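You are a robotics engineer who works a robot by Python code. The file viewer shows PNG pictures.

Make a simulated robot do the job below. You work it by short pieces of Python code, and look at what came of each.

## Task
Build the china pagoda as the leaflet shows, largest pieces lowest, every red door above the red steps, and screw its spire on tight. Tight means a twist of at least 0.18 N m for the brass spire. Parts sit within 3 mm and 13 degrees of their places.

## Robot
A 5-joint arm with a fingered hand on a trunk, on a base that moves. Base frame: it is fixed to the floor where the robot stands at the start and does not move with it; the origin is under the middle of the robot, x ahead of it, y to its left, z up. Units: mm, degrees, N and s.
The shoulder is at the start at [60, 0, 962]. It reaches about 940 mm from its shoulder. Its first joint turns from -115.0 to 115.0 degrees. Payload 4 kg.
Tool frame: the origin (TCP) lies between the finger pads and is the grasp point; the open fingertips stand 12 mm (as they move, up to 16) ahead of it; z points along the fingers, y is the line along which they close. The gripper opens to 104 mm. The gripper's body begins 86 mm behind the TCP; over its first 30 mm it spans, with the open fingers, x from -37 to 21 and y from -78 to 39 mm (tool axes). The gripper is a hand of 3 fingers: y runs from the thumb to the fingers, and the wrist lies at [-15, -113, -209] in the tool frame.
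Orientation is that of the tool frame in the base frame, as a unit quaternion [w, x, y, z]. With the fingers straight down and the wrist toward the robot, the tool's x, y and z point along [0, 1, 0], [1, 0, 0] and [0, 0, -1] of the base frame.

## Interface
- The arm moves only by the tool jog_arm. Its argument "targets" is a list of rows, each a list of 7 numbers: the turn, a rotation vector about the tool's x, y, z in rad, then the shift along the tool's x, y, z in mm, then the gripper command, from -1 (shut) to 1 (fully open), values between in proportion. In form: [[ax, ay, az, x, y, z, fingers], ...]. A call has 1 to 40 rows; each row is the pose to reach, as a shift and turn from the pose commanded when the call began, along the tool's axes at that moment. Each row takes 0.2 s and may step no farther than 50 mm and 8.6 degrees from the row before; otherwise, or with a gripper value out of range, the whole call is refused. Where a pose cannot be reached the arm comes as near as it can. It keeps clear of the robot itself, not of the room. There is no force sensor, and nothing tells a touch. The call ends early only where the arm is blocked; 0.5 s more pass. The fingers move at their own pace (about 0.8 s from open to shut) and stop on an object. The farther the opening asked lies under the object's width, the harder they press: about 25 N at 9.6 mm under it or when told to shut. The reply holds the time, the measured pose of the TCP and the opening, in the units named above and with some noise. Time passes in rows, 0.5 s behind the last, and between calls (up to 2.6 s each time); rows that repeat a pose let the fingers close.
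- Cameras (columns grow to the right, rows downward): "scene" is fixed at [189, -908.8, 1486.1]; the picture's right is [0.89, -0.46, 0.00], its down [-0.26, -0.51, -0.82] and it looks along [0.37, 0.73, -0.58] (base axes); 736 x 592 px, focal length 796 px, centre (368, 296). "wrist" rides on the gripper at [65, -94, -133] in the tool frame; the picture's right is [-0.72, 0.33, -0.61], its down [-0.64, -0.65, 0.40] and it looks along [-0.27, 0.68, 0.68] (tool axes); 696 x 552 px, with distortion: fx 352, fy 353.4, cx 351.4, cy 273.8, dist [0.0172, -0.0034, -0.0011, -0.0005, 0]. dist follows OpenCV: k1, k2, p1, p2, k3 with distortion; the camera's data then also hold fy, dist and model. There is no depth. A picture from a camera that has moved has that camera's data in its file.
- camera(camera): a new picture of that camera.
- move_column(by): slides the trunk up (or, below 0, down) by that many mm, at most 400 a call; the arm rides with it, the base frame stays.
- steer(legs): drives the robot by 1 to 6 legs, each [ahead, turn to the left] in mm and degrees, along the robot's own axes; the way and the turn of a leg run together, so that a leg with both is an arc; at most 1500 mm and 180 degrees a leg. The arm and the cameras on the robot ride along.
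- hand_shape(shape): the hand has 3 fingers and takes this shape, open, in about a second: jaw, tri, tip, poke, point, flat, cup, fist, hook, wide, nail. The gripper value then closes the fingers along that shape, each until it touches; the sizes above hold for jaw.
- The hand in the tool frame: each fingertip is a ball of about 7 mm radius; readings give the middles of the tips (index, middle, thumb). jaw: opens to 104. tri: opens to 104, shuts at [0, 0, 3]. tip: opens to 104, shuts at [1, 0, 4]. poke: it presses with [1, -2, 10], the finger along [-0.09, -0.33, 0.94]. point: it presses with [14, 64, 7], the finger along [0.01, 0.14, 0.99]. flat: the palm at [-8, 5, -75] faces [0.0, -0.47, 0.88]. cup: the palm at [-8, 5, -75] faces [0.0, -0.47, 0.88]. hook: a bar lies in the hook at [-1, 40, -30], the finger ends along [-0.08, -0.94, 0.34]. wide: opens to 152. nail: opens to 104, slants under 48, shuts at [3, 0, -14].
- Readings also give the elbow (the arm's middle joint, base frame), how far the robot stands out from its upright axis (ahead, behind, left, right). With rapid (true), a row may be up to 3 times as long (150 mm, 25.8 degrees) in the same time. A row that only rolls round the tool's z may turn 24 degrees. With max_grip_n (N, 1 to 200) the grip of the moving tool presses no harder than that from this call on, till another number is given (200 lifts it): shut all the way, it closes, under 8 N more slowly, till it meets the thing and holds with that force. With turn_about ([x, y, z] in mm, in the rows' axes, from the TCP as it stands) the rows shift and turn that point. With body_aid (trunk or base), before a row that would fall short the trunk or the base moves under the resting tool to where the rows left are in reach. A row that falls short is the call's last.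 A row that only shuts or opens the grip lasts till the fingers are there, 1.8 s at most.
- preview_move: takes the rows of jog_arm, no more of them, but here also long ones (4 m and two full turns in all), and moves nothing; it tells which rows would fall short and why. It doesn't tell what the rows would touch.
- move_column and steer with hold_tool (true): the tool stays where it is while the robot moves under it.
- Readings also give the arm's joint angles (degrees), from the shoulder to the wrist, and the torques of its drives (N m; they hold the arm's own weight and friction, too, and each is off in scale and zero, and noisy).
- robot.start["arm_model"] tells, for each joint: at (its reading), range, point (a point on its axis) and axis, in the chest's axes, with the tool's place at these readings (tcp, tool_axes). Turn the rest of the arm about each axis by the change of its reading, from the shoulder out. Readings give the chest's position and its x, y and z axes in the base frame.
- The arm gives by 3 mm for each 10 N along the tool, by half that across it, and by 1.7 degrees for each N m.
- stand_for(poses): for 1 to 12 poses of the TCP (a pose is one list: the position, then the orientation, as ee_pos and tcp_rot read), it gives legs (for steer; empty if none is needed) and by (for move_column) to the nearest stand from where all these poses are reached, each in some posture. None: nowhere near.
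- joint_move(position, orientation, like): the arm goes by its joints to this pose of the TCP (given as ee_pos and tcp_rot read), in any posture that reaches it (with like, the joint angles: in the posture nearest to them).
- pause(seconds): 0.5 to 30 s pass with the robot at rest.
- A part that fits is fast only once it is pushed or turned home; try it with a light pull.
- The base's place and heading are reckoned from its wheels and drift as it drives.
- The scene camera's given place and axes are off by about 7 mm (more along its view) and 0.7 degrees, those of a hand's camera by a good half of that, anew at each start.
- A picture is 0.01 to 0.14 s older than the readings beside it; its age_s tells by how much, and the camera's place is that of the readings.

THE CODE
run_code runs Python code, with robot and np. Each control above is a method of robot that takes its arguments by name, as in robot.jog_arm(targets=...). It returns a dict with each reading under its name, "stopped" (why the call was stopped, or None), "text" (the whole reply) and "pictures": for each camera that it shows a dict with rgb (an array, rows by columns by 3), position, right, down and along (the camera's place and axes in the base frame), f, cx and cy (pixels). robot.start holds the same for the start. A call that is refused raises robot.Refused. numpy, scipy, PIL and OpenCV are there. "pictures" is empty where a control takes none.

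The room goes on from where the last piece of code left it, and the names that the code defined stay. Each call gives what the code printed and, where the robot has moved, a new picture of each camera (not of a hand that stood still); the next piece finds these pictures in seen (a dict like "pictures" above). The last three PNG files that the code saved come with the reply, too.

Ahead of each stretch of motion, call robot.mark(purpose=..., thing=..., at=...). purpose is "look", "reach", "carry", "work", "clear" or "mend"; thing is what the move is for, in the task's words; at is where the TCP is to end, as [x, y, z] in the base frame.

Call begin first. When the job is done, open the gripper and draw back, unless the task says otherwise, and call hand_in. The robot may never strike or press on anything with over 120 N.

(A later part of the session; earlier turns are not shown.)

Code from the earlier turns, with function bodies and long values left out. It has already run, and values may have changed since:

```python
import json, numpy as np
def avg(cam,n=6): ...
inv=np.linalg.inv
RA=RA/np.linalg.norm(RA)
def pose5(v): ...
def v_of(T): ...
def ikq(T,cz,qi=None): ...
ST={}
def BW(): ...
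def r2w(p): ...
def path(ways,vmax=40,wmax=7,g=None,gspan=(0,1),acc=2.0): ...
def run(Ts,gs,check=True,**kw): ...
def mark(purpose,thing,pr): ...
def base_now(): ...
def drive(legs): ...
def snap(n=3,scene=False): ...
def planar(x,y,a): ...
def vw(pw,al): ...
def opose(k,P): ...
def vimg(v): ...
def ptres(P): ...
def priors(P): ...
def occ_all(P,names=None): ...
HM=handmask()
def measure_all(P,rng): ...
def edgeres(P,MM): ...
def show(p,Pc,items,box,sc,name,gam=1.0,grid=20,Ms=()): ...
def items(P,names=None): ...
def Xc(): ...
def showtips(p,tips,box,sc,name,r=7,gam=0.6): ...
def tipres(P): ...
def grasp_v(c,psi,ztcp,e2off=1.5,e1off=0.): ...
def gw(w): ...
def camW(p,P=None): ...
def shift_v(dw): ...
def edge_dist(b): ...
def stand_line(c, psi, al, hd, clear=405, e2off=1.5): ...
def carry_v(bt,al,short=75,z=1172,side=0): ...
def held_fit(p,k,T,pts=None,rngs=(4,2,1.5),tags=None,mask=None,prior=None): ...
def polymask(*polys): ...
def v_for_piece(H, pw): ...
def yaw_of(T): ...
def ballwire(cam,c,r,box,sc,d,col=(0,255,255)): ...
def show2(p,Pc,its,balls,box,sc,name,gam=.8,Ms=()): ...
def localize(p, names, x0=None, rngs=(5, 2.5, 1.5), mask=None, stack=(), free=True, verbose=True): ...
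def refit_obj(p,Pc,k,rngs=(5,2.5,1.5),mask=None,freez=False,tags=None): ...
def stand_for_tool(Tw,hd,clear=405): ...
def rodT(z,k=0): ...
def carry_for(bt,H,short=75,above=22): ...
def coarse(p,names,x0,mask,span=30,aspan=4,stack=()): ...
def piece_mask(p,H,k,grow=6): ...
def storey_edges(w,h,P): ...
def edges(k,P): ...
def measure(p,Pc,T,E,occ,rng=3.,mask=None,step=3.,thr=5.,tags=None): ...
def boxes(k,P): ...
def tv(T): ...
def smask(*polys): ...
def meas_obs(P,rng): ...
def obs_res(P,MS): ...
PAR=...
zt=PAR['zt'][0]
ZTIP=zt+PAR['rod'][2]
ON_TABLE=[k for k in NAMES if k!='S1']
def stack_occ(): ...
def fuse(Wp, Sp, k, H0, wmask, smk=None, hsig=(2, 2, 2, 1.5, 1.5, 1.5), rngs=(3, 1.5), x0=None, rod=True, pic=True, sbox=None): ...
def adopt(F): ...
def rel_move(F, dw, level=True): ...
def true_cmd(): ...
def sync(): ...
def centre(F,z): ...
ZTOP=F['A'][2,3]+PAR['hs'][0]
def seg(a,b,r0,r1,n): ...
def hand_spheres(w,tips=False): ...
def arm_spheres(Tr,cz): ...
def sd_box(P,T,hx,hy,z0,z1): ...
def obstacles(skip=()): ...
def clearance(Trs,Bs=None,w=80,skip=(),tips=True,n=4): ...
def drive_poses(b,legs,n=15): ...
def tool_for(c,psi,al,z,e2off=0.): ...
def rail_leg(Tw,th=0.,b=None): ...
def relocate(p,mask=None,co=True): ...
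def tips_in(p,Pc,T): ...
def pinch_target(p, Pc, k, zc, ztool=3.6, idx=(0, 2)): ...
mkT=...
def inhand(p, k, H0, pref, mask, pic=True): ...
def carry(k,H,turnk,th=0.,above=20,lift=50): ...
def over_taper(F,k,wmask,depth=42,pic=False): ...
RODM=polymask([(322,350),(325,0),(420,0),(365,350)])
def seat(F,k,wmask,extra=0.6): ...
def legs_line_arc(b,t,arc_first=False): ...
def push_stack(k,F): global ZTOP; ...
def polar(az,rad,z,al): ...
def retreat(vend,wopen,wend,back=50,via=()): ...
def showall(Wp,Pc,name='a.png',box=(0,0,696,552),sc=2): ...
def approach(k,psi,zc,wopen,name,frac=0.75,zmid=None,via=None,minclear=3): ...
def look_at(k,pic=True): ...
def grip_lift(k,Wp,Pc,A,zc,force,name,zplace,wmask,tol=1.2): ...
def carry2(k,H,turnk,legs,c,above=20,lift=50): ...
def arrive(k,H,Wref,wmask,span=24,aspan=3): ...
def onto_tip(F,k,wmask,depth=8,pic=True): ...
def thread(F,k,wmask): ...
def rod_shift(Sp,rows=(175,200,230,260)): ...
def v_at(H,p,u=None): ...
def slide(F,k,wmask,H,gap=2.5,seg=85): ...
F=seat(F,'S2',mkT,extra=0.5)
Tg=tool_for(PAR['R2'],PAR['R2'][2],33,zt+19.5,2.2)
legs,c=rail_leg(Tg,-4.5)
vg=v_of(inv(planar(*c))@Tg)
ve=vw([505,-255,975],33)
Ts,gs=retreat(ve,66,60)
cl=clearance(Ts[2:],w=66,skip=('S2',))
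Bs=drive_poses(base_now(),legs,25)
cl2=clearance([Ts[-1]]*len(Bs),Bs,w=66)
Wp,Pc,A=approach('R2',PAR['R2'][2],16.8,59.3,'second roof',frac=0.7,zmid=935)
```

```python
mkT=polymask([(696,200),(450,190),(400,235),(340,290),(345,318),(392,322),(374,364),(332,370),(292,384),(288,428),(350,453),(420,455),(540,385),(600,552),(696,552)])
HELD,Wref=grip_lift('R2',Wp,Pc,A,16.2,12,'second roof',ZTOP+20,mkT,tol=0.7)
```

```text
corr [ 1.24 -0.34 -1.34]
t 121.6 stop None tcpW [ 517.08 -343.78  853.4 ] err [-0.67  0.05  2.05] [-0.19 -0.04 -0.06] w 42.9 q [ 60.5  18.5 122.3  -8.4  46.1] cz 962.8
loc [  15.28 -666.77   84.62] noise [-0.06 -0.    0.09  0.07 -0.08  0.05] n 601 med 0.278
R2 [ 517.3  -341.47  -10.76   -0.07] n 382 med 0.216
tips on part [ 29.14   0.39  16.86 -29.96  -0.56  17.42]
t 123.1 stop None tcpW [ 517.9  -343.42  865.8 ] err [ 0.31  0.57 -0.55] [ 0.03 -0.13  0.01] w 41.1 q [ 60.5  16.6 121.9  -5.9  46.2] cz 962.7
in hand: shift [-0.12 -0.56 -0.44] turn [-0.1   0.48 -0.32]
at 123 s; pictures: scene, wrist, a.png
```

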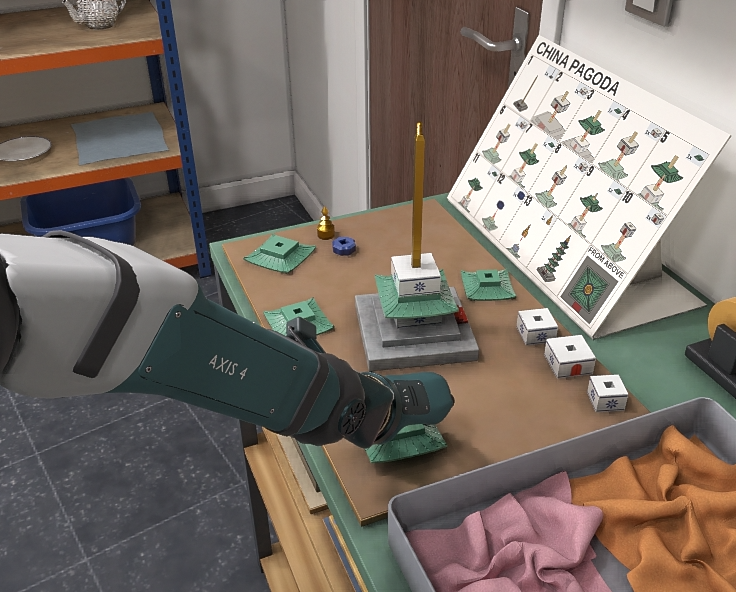

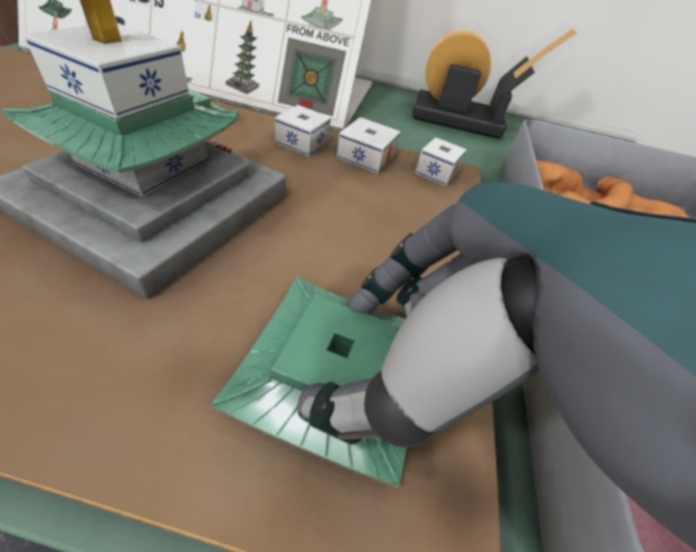

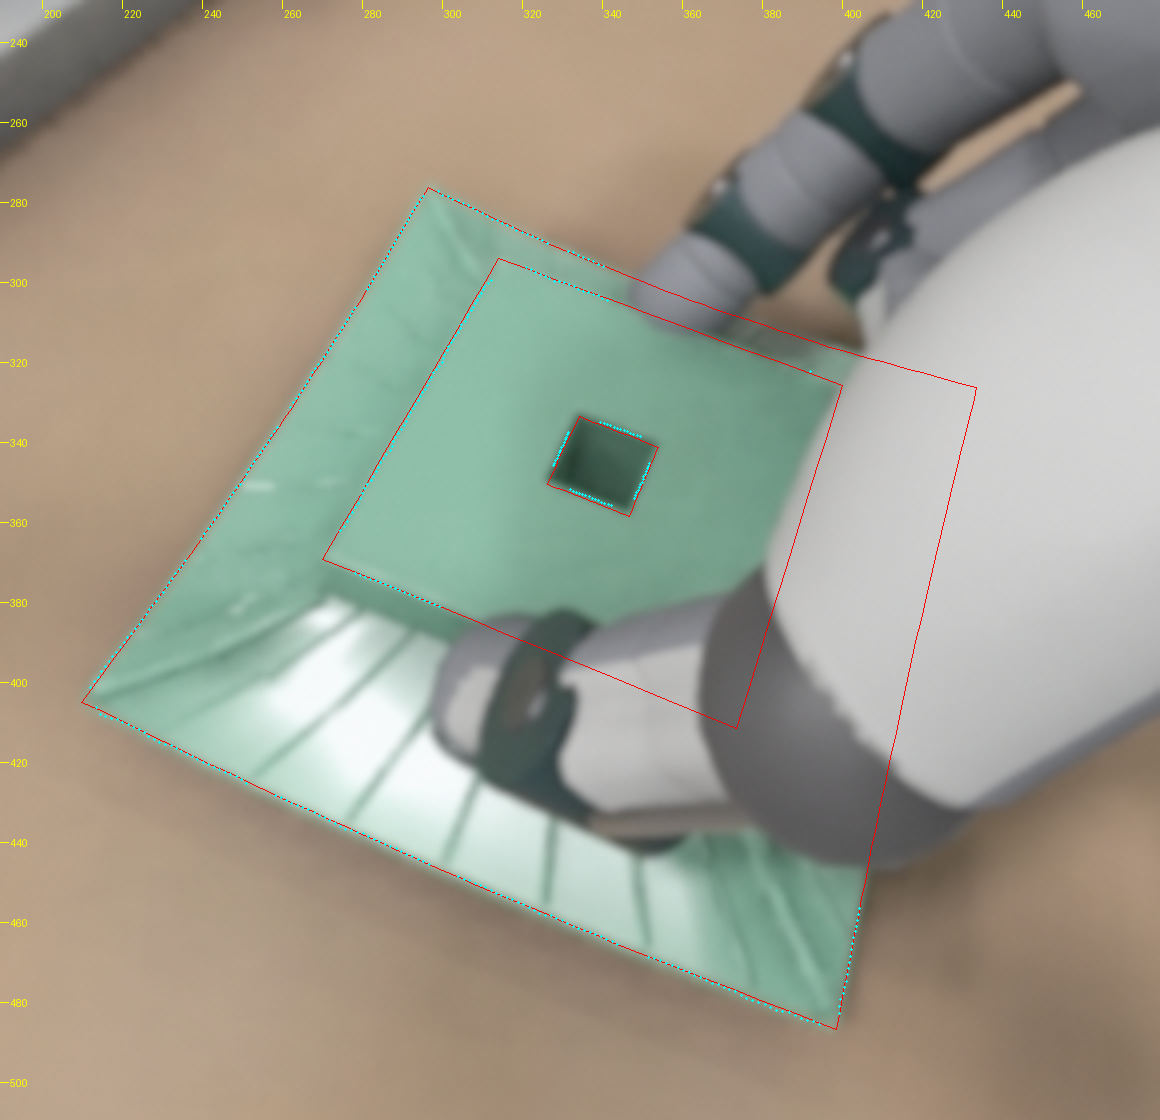

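```python
HS=(.6,.6,.6,.35,.35,.35)
def arrive(k,H,Wref,wmask,span=16,aspan=1.5):
    sync(); Wp=snap(); Sp=avg('scene',3)
    inhand(Wp,k,H,Wref,wmask,pic=False)
    x0=coarse(Wp,ON_TABLE,base_now(),HM|piece_mask(Wp,H,k),span=span,aspan=aspan,stack=stack_occ())
    return fuse(Wp,Sp,k,H,wmask,x0=x0,hsig=HS)
def to_rod(k,H,Wref,wmask,turnk=0,th=0.):
    legs,c=rail_leg(rodT(1100,turnk)@inv(H),th); Ts,gs=carry2(k,H,turnk,legs,c)
    w0=ST['r']['width']; r=run(Ts,gs); assert abs(r['width']-w0)<2.5
    drive(legs); return arrive(k,H,Wref,wmask)
F=to_rod('R2',HELD,Wref,mkT,th=1.5)
```

```text
leg 221 1.5 to [  33.31 -446.46   86.12] edge 379 wrist dist 460 joint1 70.7
clear [('table', 93.3, 0, 47), ('bin', 99.4, 0, 29), ('R1', 132.5, 0, 43), ('base', 133.0, 0, 43)] reach 593
clear [('rod', 32.9, 39, 47), ('S2', 215.4, 39, 47), ('R1', 241.6, 39, 47), ('S1', 262.0, 39, 47)] reach 593
part to rod 194.794198869338 edge 377.6750407079195
t 125.7 stop None tcpW [ 620.93 -423.37 1168.2 ] err [-2.41  0.4  -0.32] [-0.09 -0.27 -0.  ] w 40.8 q [70.9 12.2 75.5 44.4 45.7] cz 962.5
aim [  34.65 -445.95   86.12] odo [  33.46 -445.79   86.17] stop None
t 127.4 stop None tcpW [ 632.17 -186.48 1169.3 ] err [-1.93 -0.96  0.78] [ 0.   -0.2  -0.05] w 40.8 q [71.  12.1 75.6 44.3 45.6] cz 962.8
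sync [-1.21 -1.32  0.75] 0.43
in hand: shift [-0.5   0.04  0.69] turn [-1.26 -0.17 -0.32]
coarse [ 1.18 -4.44 -0.04] [-1.4 -1.4 -1.4 -1.2 -1.2]
base [  31.58 -447.5    85.89] n 159 307 250 dH [-0.37  0.1   0.31 -0.5  -0.01 -0.15] | off [ 0.36 -5.33] z 1149.41 tilt [0.01 0.57] yaw -0.4
at 127 s; pictures: scene, wrist, a.png, b.png
```

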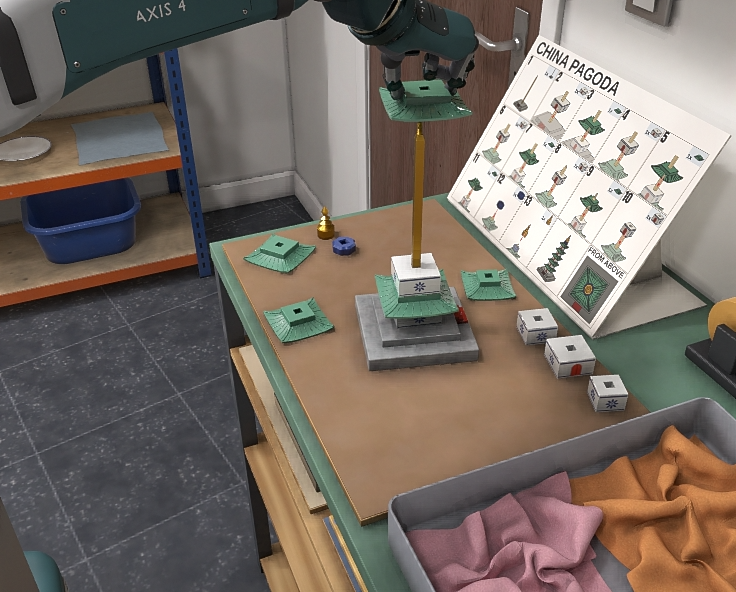

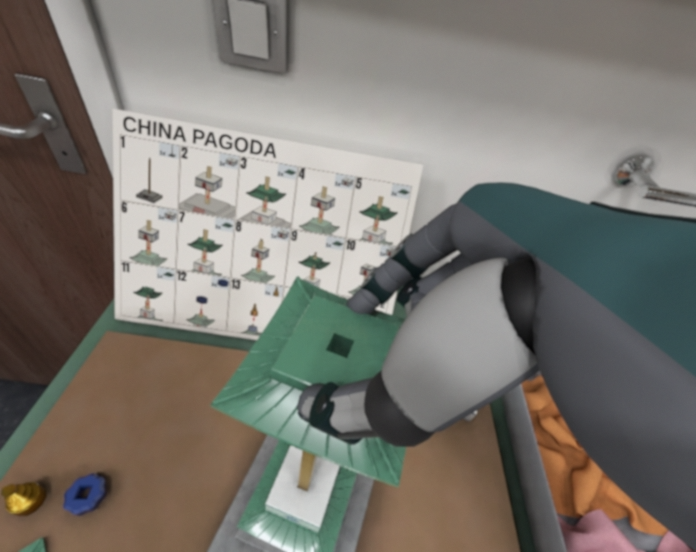

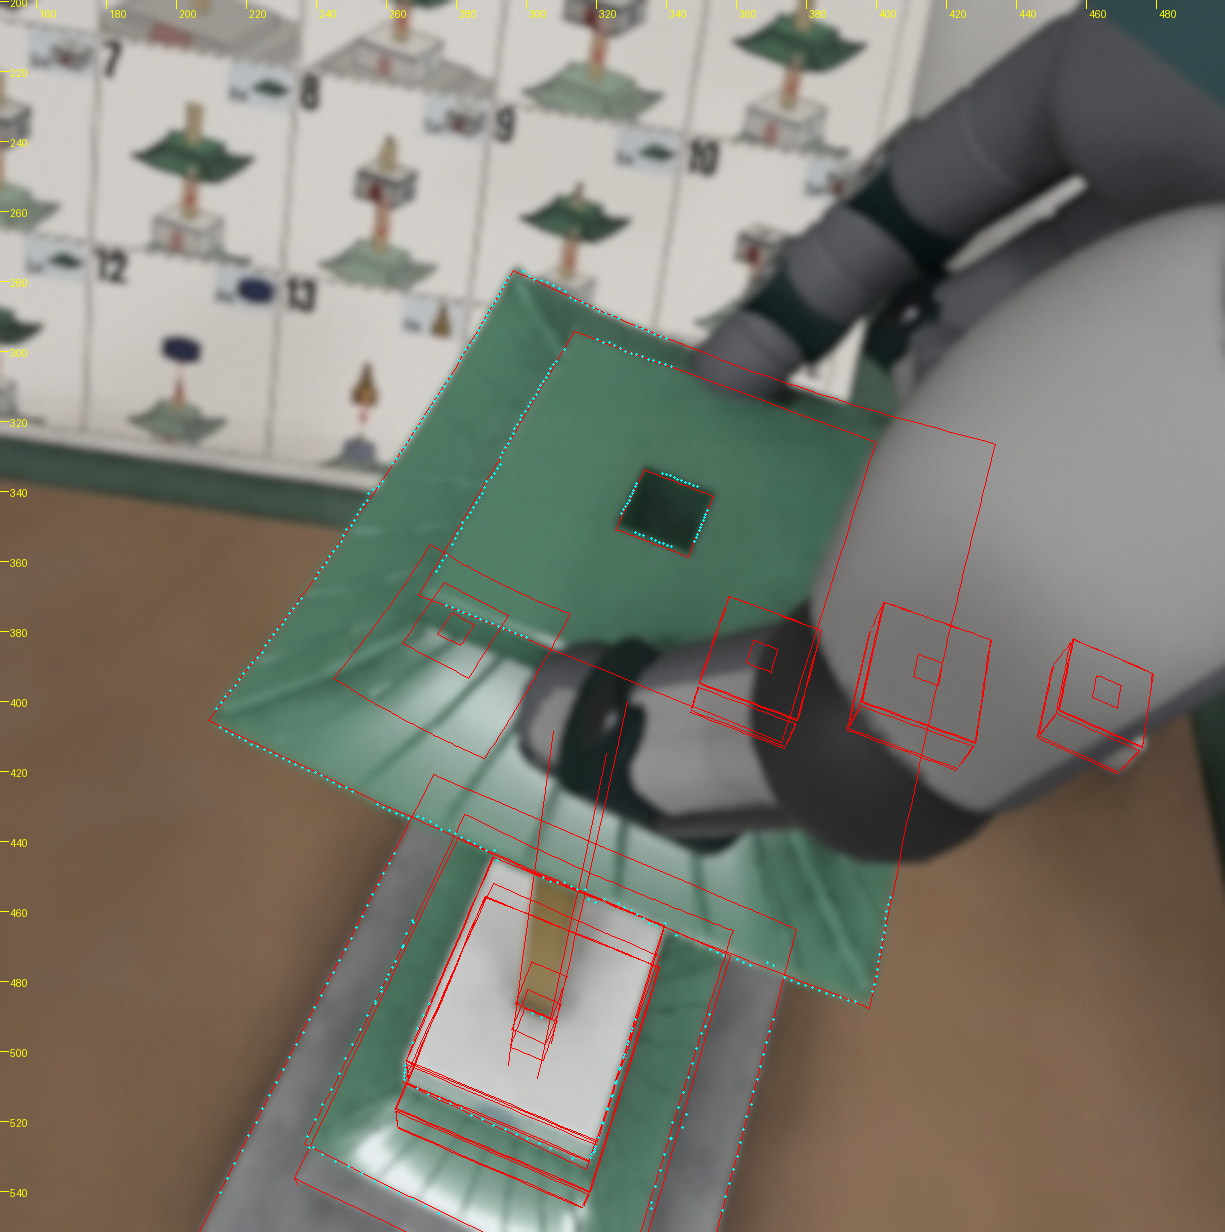

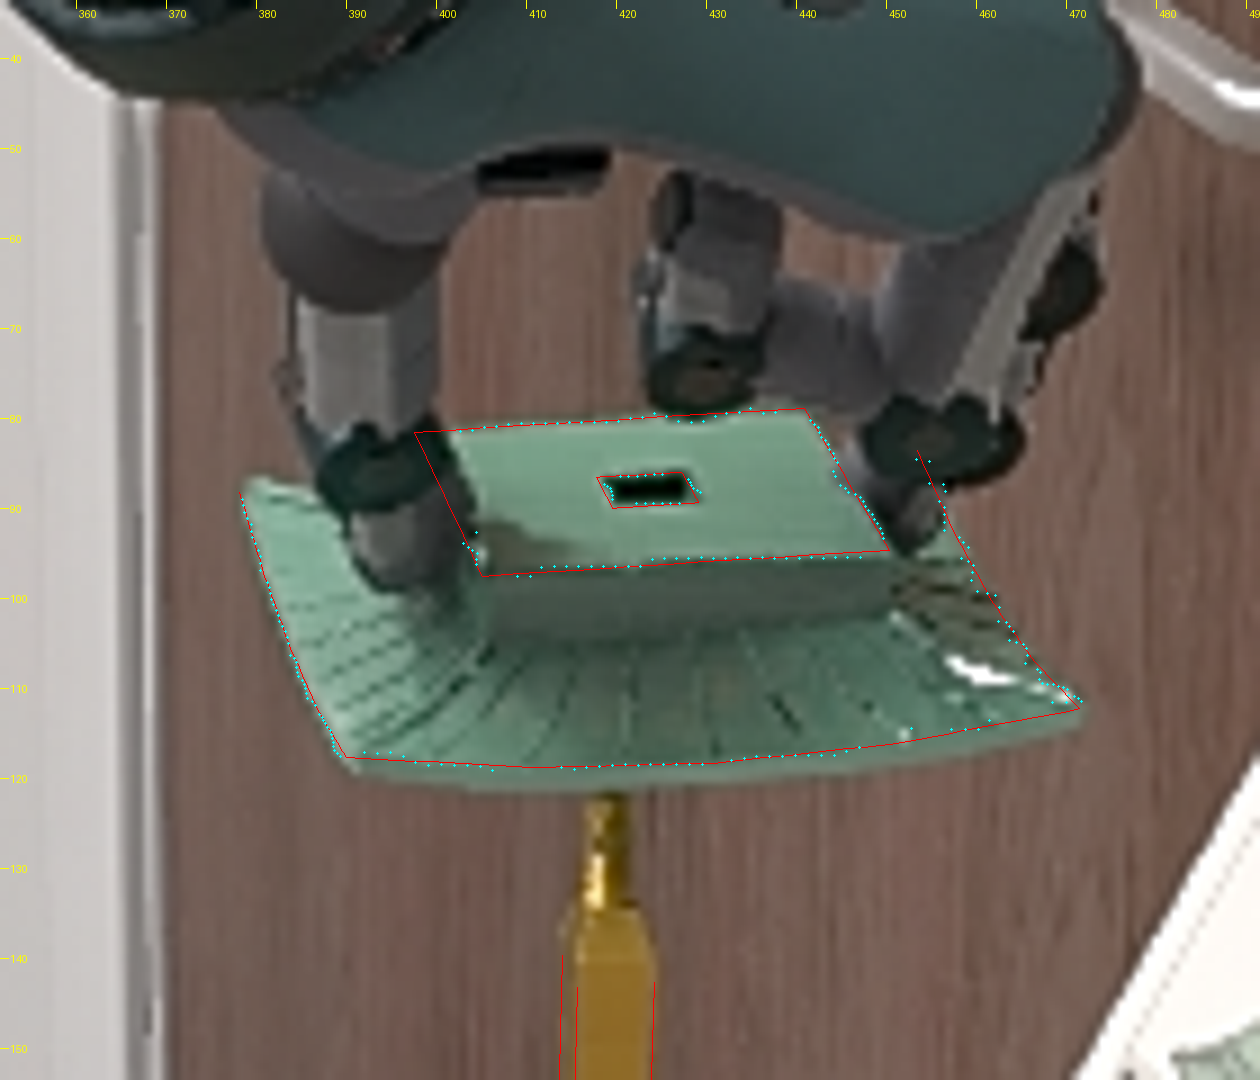

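```python
BIAS=0.25*np.array([np.cos(np.radians(60)),np.sin(np.radians(60))])
def centre(F,z,level=0.): return rel_move(F,np.r_[PAR['base'][:2]+BIAS-F['A'][:2,3],z-F['A'][2,3]],level=level)
def thread(F0,k,wmask):
    global F
    adopt(F0); H=F0['H']; v1=centre(F0,ZTIP+7,.6); v2=centre(F0,ZTIP-8,.6)
    Ts,gs=path([v1],vmax=10); Ts+=[pose5(v1+(v2-v1)*f) for f in(.25,.65,1)]; gs+=[-1]*3; r=run(Ts,gs); t0=r['joint torques']
    Wp=snap(); Sp=avg('scene',3); F=fuse(Wp,Sp,k,H,wmask,hsig=HS,pic=False); adopt(F)
    assert np.abs(F['A'][:2,3]-PAR['base'][:2]).max()<2 and abs(F['A'][2,3]-(ZTIP-8))<2.5, 'tip'
    zd=max(ZTIP-44,ZTOP+2.5); v1=centre(F,F['A'][2,3]-3); v2=centre(F,zd); n=int(np.ceil(abs(v2[2]-v1[2])/5.5))
    Ts=[pose5(v1+(v2-v1)*f) for f in np.linspace(0,1,n+1)]; r=run(Ts,[-1]*len(Ts)); print(t0,r['joint torques'])
    Wp=snap(); Sp=avg('scene',3); F=fuse(Wp,Sp,k,H,wmask|RODM,hsig=HS,pic=False)
    if r['joint torques'][5]>t0[5]+0.4 or r['joint torques'][3]>t0[3]+1.3 or abs(F['A'][2,3]-zd)>2.5:
        show(Wp,Xc(),[(H,edges(k,PAR))],(200,240,450,500),4.5,'c.png',gam=.8); raise RuntimeError('drag')
    if zd>ZTOP+3: F=slide(F,k,wmask,H)
    print('seat',ZTOP)
thread(F,'R2',mkT)
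```

```text
t 129.2 stop None tcpW [ 632.84 -185.56 1139.1 ] err [-1.17 -0.52 -0.68] [ 0.07 -0.18  0.13] w 40.8 q [70.5 12.  80.6 39.4 45.9] cz 961.7
base [  33.25 -447.19   86.02] n 162 297 234 dH [ 0.12 -0.59 -0.25 -0.4  -0.4   0.94] | off [1.1  0.69] z 1118.71 tilt [-0.15  0.91] yaw 0.86
t 131.0 stop None tcpW [ 630.97 -184.38 1104.5 ] err [-0.47  0.98 -0.51] [ 0.02 -0.09  0.09] w 40.5 q [70.4 11.4 86.9 33.7 46. ] cz 961.7
[0.51, -14.95, 1.48, -8.72, -0.16, -0.97, 0.01] [-0.32, -13.57, 1.4, -8.61, -0.15, -0.73, -0.05]
base [  33.35 -447.85   86.04] n 150 251 212 dH [ 0.34 -0.63  0.03 -0.38 -0.21  0.58] | off [-1.21  0.22] z 1084.6 tilt [0.   0.78] yaw 0.51
t 132.5 stop None tcpW [ 631.97 -184.45 1032.7 ] err [-0.79 -0.08 -0.15] [ 0.01 -0.09  0.1 ] w 40.5 q [70.5 13.3 96.2 22.5 45.9] cz 961.7
[0.0, -15.27, 1.6, -8.83, -0.18, -0.99, 0.05]
t 134.1 stop None tcpW [ 632.09 -185.56  960.5 ] err [-1.79 -0.28 -0.2 ] [-0.05 -0.17 -0.01] w 40.1 q [ 70.6  17.1 103.1  11.8  45.9] cz 961.7
[0.4, -15.24, 1.29, -8.6, -0.12, -0.88, 0.02]
base [  33.69 -447.69   86.01] n 307 227 0 dH [ 0.06  0.1  -0.14 -0.78  0.18  0.14] | off [ 0.46 -0.46] z 940.79 tilt [0.59 1.13] yaw 0.04
seat 937.7890397753239
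at 134 s; pictures: scene, wrist, a.png
```

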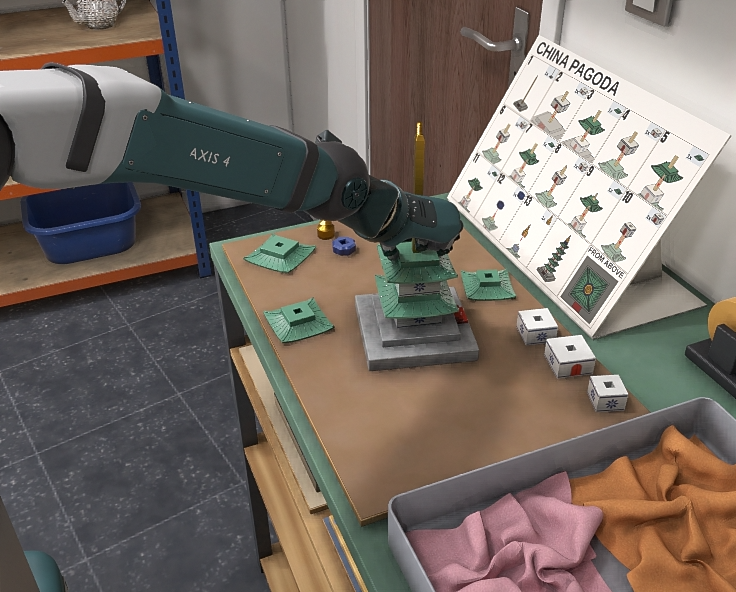

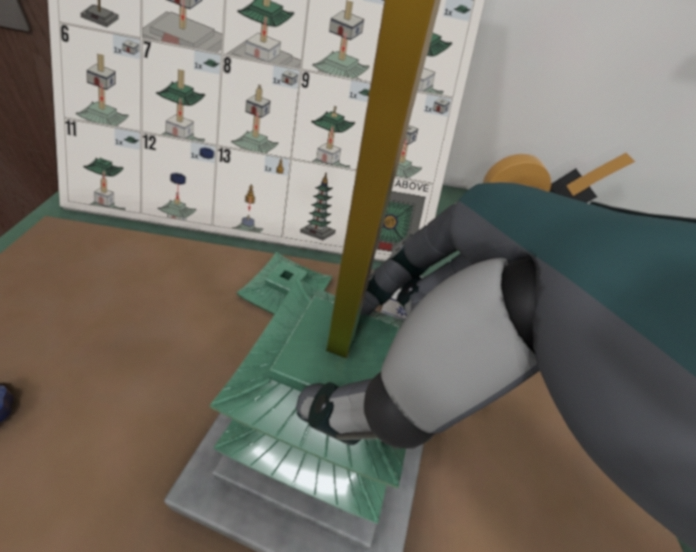

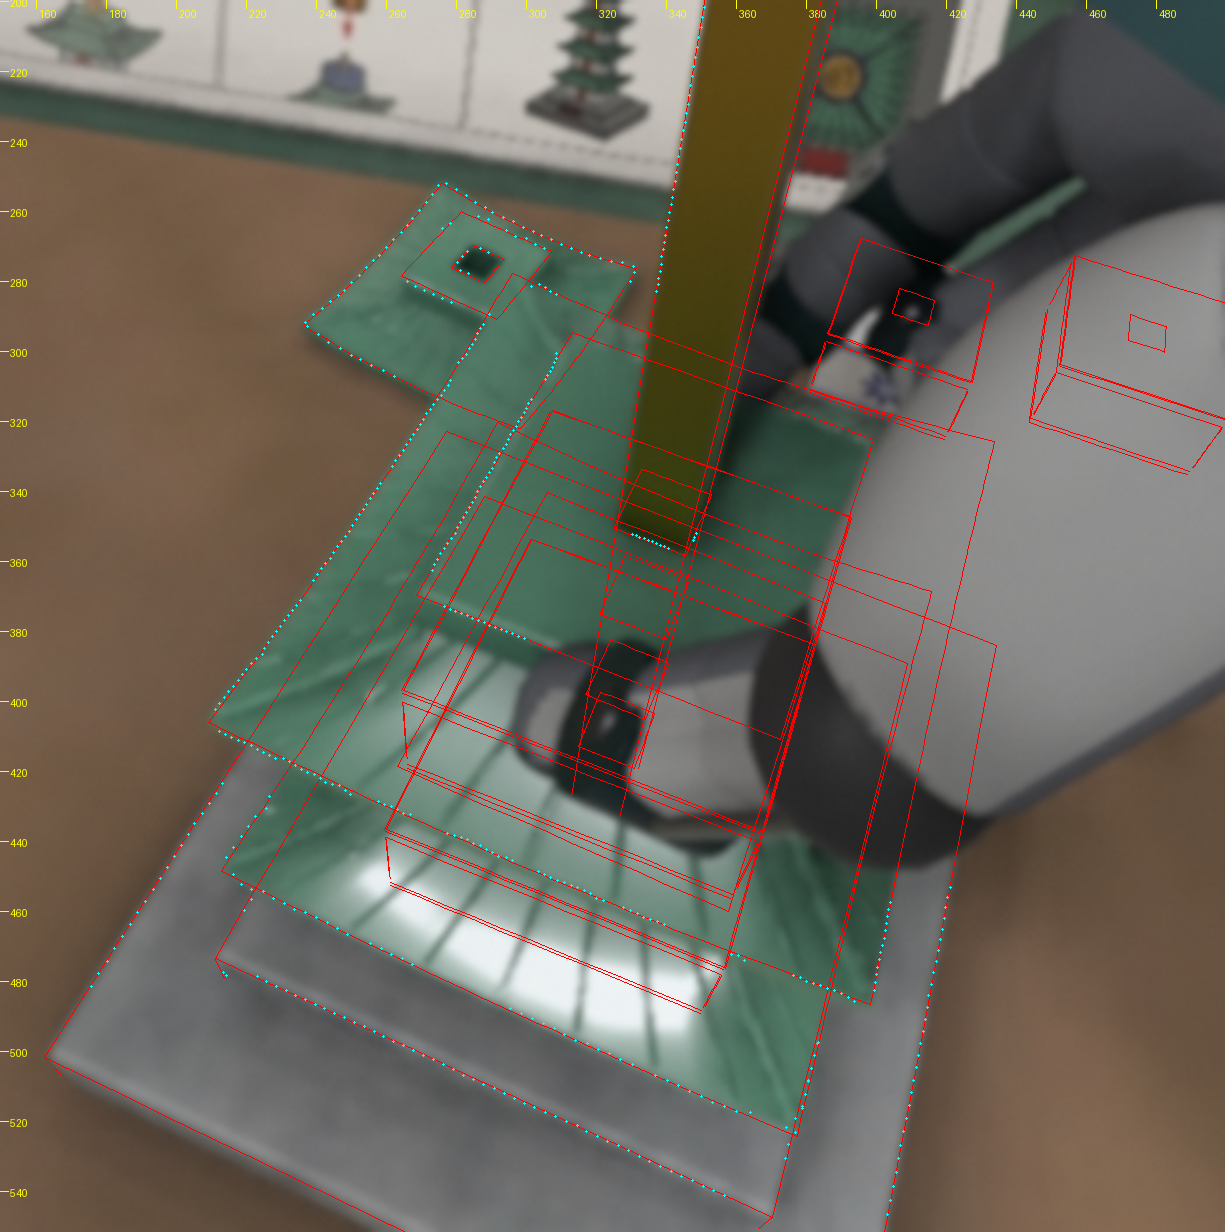

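```python
F=seat(F,'R2',mkT,extra=0.2); adopt(F); assert abs(F['A'][2,3]-ZTOP)<1.8; push_stack('R2',F)
v,al=grasp_v(PAR['S3'],PAR['S3'][2],zt+16.5+3.6,e2off=0.9); print(al,ikq(pose5(v),ST['cz']))
Tg=BW()@pose5(v); H=inv(Tg)@opose('S3',PAR)
vp=v_for_piece(H,[484,-190,zt]); Ap=BW()@pose5(vp)@H; print('yaw at set-down',yaw_of(Ap)); clearance([pose5(vp)],w=58,skip=('S3',))
T2=tool_for(Ap[:2,3],yaw_of(Ap)-90,38,zt+19,2.3); rr=T2[:3,:3]@RA; hd=np.degrees(np.arctan2(rr[1],rr[0]))+106
bt,t,j1=stand_for_tool(T2,hd,clear=400); print(bt,t,j1,legs_line_arc(base_now(),bt)); clearance([inv(planar(*bt))@T2],[planar(*bt)],w=58,skip=('S3',))
Ts,gs=retreat(v+[0,0,9,0,0],60,58,via=[vw([650,-305,990],24),v+[-8,8,70,0,0],v+[0,0,36,0,0]]); print(len(Ts))
clearance(Ts[2:],w=60,skip=('R2','S3'),n=6)
```

```text
t 134.6 stop None tcpW [ 630.73 -184.97  959.5 ] err [-1.29  1.02  2.  ] [-0.15 -0.07  0.06] w 40.1 q [ 70.6  17.2 103.4  11.4  45.9] cz 961.8
[-0.19, -14.82, 1.28, -7.19, -0.15, -0.67, -0.03] [0.4, -15.24, 1.29, -8.6, -0.12, -0.88, 0.02]
base [  34.21 -447.91   86.03] n 307 227 0 dH [ 0.05  0.24  0.05  0.74 -0.07  0.01] | off [-0.    0.07] z 939.01 tilt [0.26 0.42] yaw 0.06
15.78901014583181 (array([83.87, 44.86, 71.87, 23.49, 25.16]), np.float64(0.005415788764114903))
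yaw at set-down 0.6374053757012348
clear [('table', 6.3, 0, 47), ('base', 15.0, 0, 45), ('R1', 28.6, 0, 29), ('R2', 48.9, 0, 20)] reach 366
[ 63.74 162.27  55.89] 378.0 106.0 [[np.float64(658.368633804967), 0], [np.float64(-49.880448042170116), np.float64(-30.13936251528034)]]
clear [('table', 2.1, 0, 47), ('R4', 21.5, 0, 39), ('base', 44.8, 0, 43), ('R1', 85.5, 0, 43)] reach 381
14
clear [('table', 15.3, 11, 47), ('rod', 23.9, 0, 39), ('S2', 35.0, 0, 47), ('S5', 35.1, 11, 45), ('S4', 37.9, 11, 39), ('leaflet', 42.6, 11, 43)] reach 613
at 135 s; pictures: scene, wrist
```

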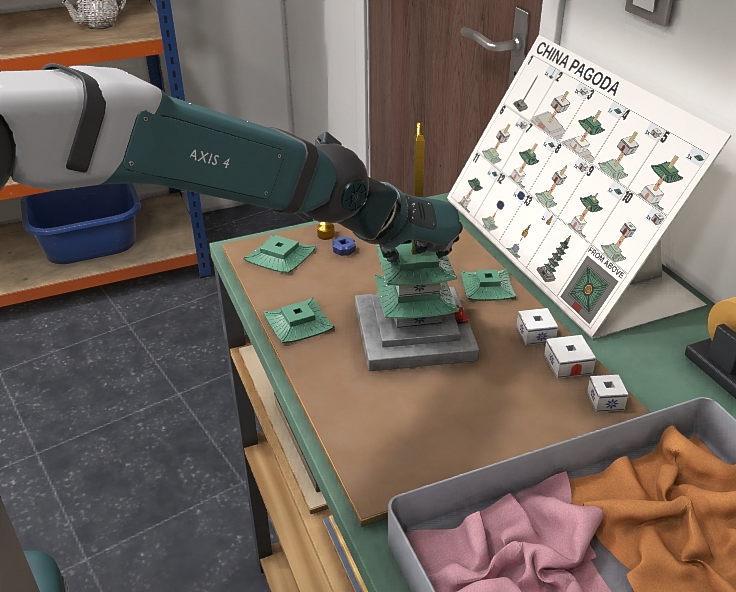

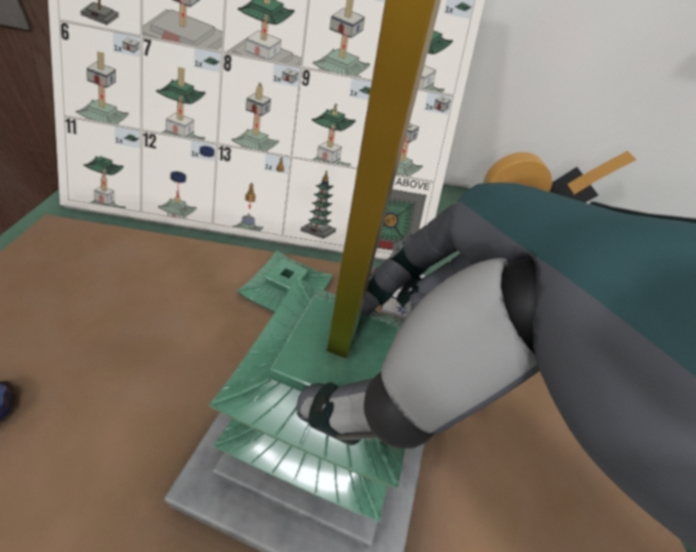

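```python
Ts+=[pose5(v+[0,0,3,0,0]),pose5(v)]; gs+=[gs[-1]]*2
mark('clear','second roof',Ts[5][:3,3]); run(Ts[:1],gs[:1],check=False)
mark('reach','third storey',v[:3]); run(Ts[1:],gs[1:])
Wp,Pc,A=look_at('S3')
```

```text
t 135.9 stop None tcpW [ 632.17 -184.16  959.  ] err [0.27 0.65 1.5 ] [ 0.01 -0.09  0.1 ] w 59.8 q [ 70.5  17.3 103.2  11.5  46. ] cz 961.7
t 139.8 stop None tcpW [ 765.34 -330.56  852.4 ] err [ 1.2   1.84 -0.39] [-0.01 -0.15  0.02] w 58.3 q [83.8 44.9 71.9 23.5 25.1] cz 961.7
loc [  34.15 -449.37   86.11] noise [-0.11  0.    0.39 -0.04  0.07 -0.01] n 230 med 0.155
S3 [ 767.17 -331.    -18.09    0.37] n 128 med 0.145
tips on part [ 34.25   1.68  14.82 -38.85   0.54  16.71]
at 140 s; pictures: scene, wrist, a.png
```

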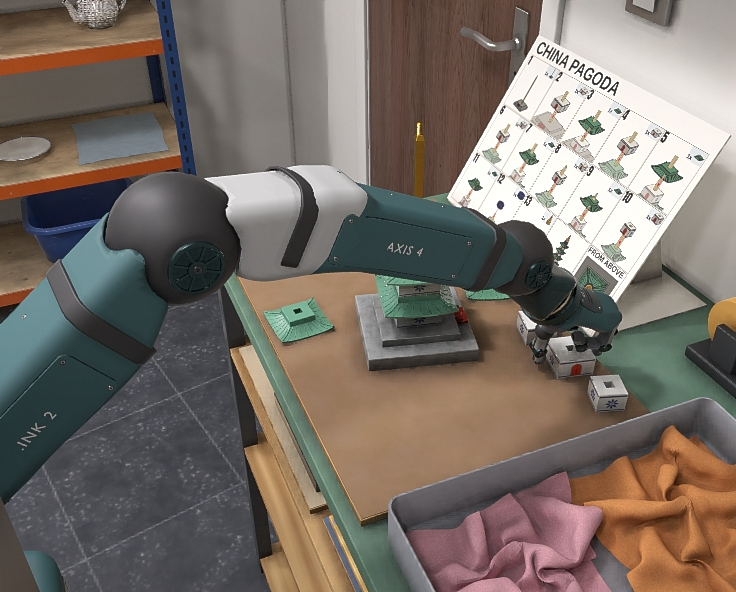

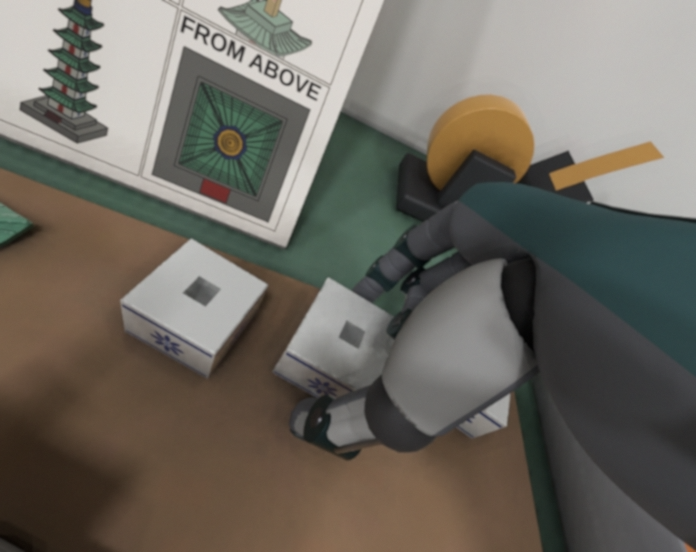

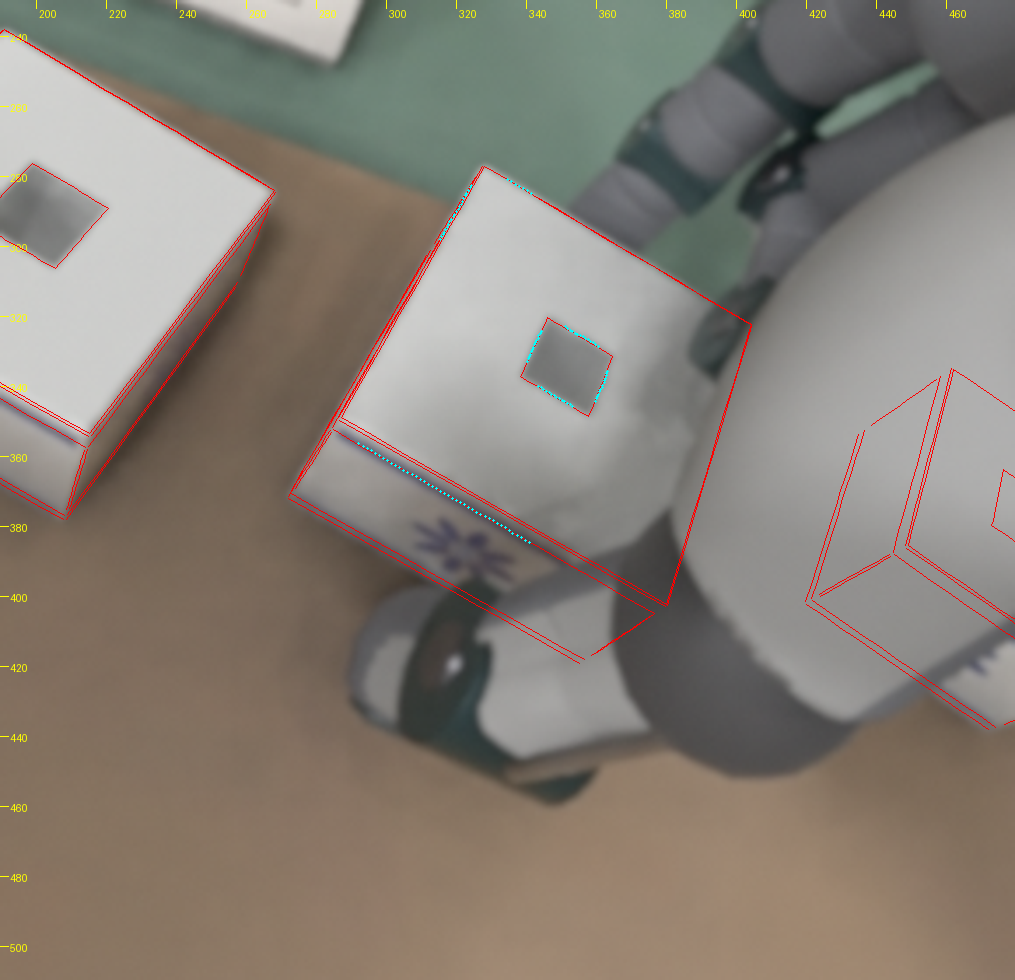

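```python
HELD,Wref=grip_lift('S3',Wp,Pc,A,16.3,14,'third storey',zt+20,mkT)
vp=v_for_piece(HELD,[484,-190,zt]); mark('carry','third storey',vp[:3])
ways=[v_for_piece(HELD,p) for p in([735,-338,zt+45],[600,-335,zt+55],[492,-270,zt+50],[482,-198,zt+25],[484,-190,zt+6])]
Ts,gs=path(ways,vmax=36); cl=clearance(Ts[1:],w=50,n=6)
pc=np.array([(BW()@T@HELD@np.r_[0,0,13,1])[:3] for T in Ts]); print([(n,round(float((sd_box(pc,*bx)-35).min()),1)) for n,*bx in obstacles() if n in('base','S4','S5','R1','R4','bin')])
```

```text
corr [ 1.62 -1.3   0.65]
t 142.1 stop None tcpW [ 766.74 -333.16  852.9 ] err [ 0.29  1.75 -0.53] [-0.   -0.15  0.07] w 41.3 q [84.  45.  71.5 23.7 25. ] cz 961.7
loc [  35.19 -451.31   86.31] noise [-0.03  0.    0.09  0.   -0.    0.  ] n 173 med 0.322
S3 [ 766.59 -331.31  -18.21    0.54] n 120 med 0.106
tips on part [ 26.64   0.    15.83 -27.95  -0.96  17.58]
t 143.5 stop None tcpW [ 767.73 -333.13  869.7 ] err [-0.24  1.47  1.27] [-0.   -0.15  0.07] w 41.3 q [84.  43.8 70.8 25.7 25. ] cz 961.7
in hand: shift [ 0.28 -0.08 -0.43] turn [-0.01 -0.13  0.25]
clear [('table', 12.7, 12, 47), ('base', 20.1, 12, 46), ('R1', 30.4, 12, 29), ('S5', 35.5, 0, 47), ('R2', 39.9, 10, 23), ('R4', 51.8, 12, 43)] reach 592
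[('bin', 95.8), ('base', 30.7), ('base', 50.8), ('S4', 16.0), ('S5', 16.7), ('R4', 47.4), ('R4', 41.3), ('R4', 32.2), ('R4', 29.6), ('R1', 80.1), ('R1', 70.9), ('R1', 58.0), ('R1', 55.4)]
at 144 s; pictures: scene, wrist, a.png
```

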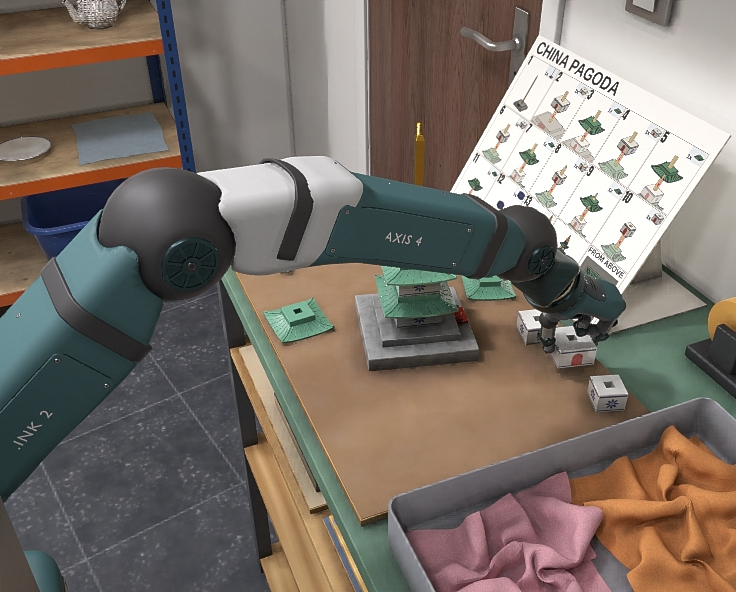

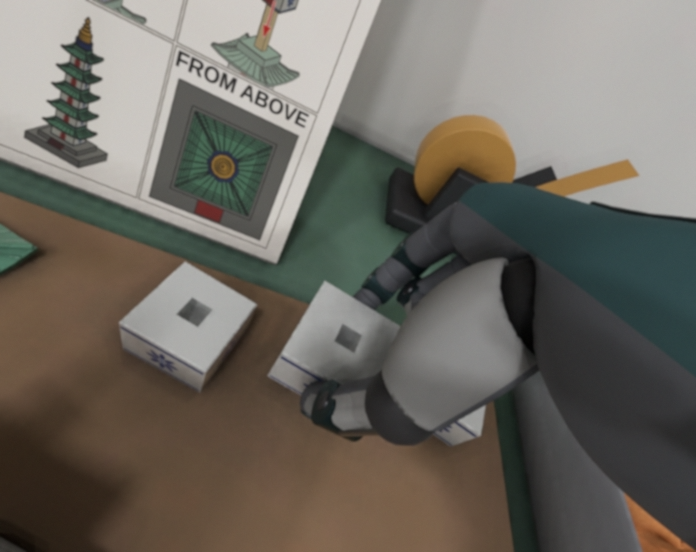

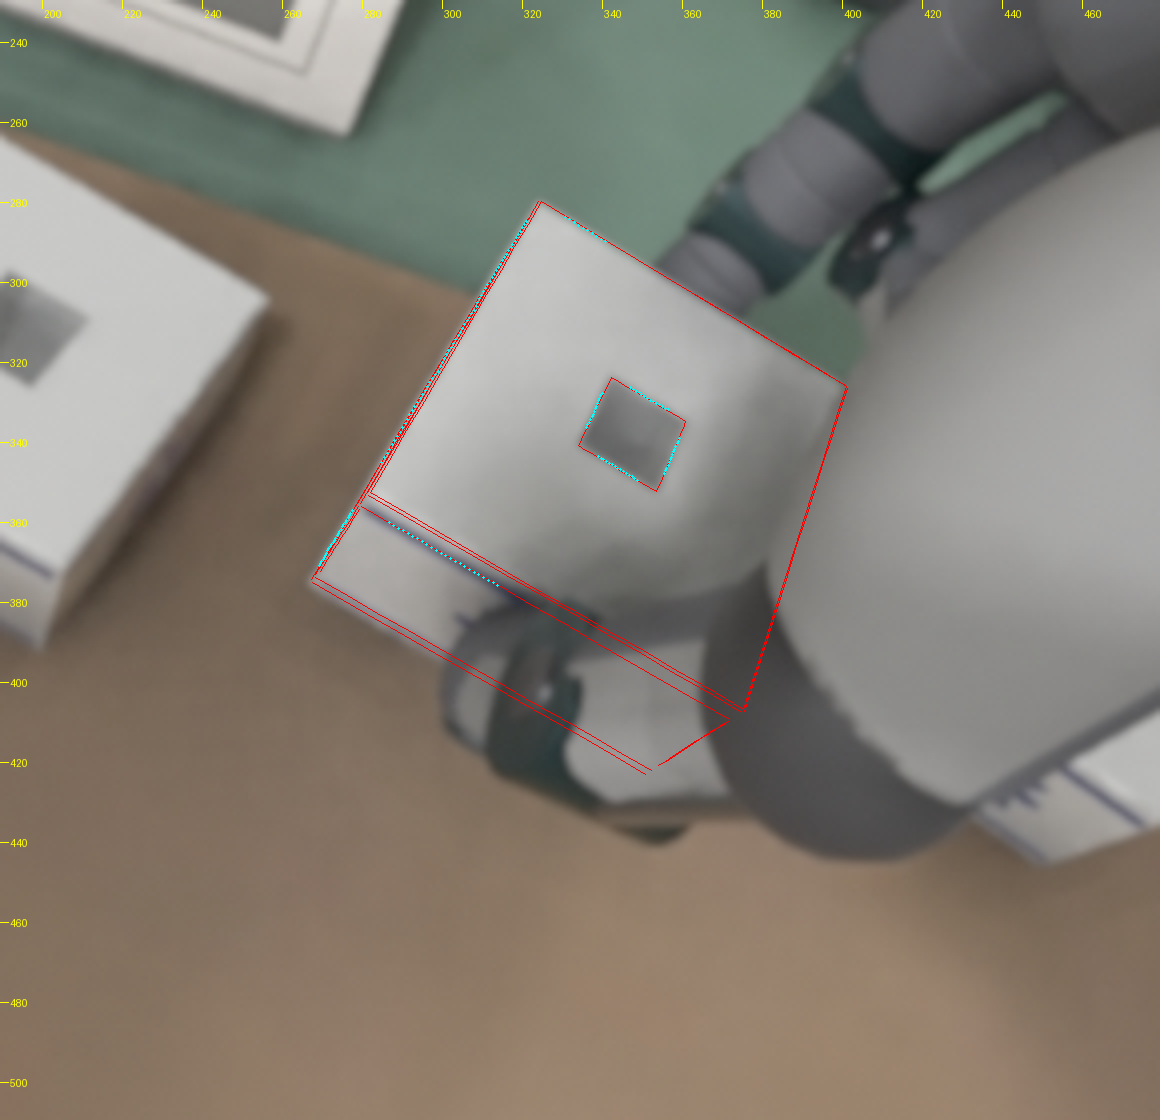

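```python
Ts+=[pose5(v_for_piece(HELD,[484,-190,zt+z])) for z in(2.5,0.2)]; gs+=[-1,-1]
r=run(Ts,gs); print(r['joint torques'])
Wp=snap(); F=fuse(Wp,None,'S3',HELD,mkT,hsig=HS); print(F['A'][:3,3],yaw_of(F['A']))
```

```text
t 147.0 stop None tcpW [ 484.48 -192.5   852.2 ] err [-1.41 -0.09 -1.32] [ 0.   -0.24 -0.19] w 40.9 q [ 65.5   9.6 128.8   2.1  24.8] cz 961.8
[-0.22, -11.3, 1.37, -6.01, -0.11, -0.56, 0.03]
base [  32.77 -447.15   86.08] n 673 82 0 dH [-0.23 -0.54  0.48 -0.24 -0.04  0.44] | off [-148.09   -6.76] z 833.41 tilt [-0.07  0.33] yaw 20.56
[ 482.3  -189.95  833.41] 0.9037945880048244
at 147 s; pictures: scene, wrist, a.png
```

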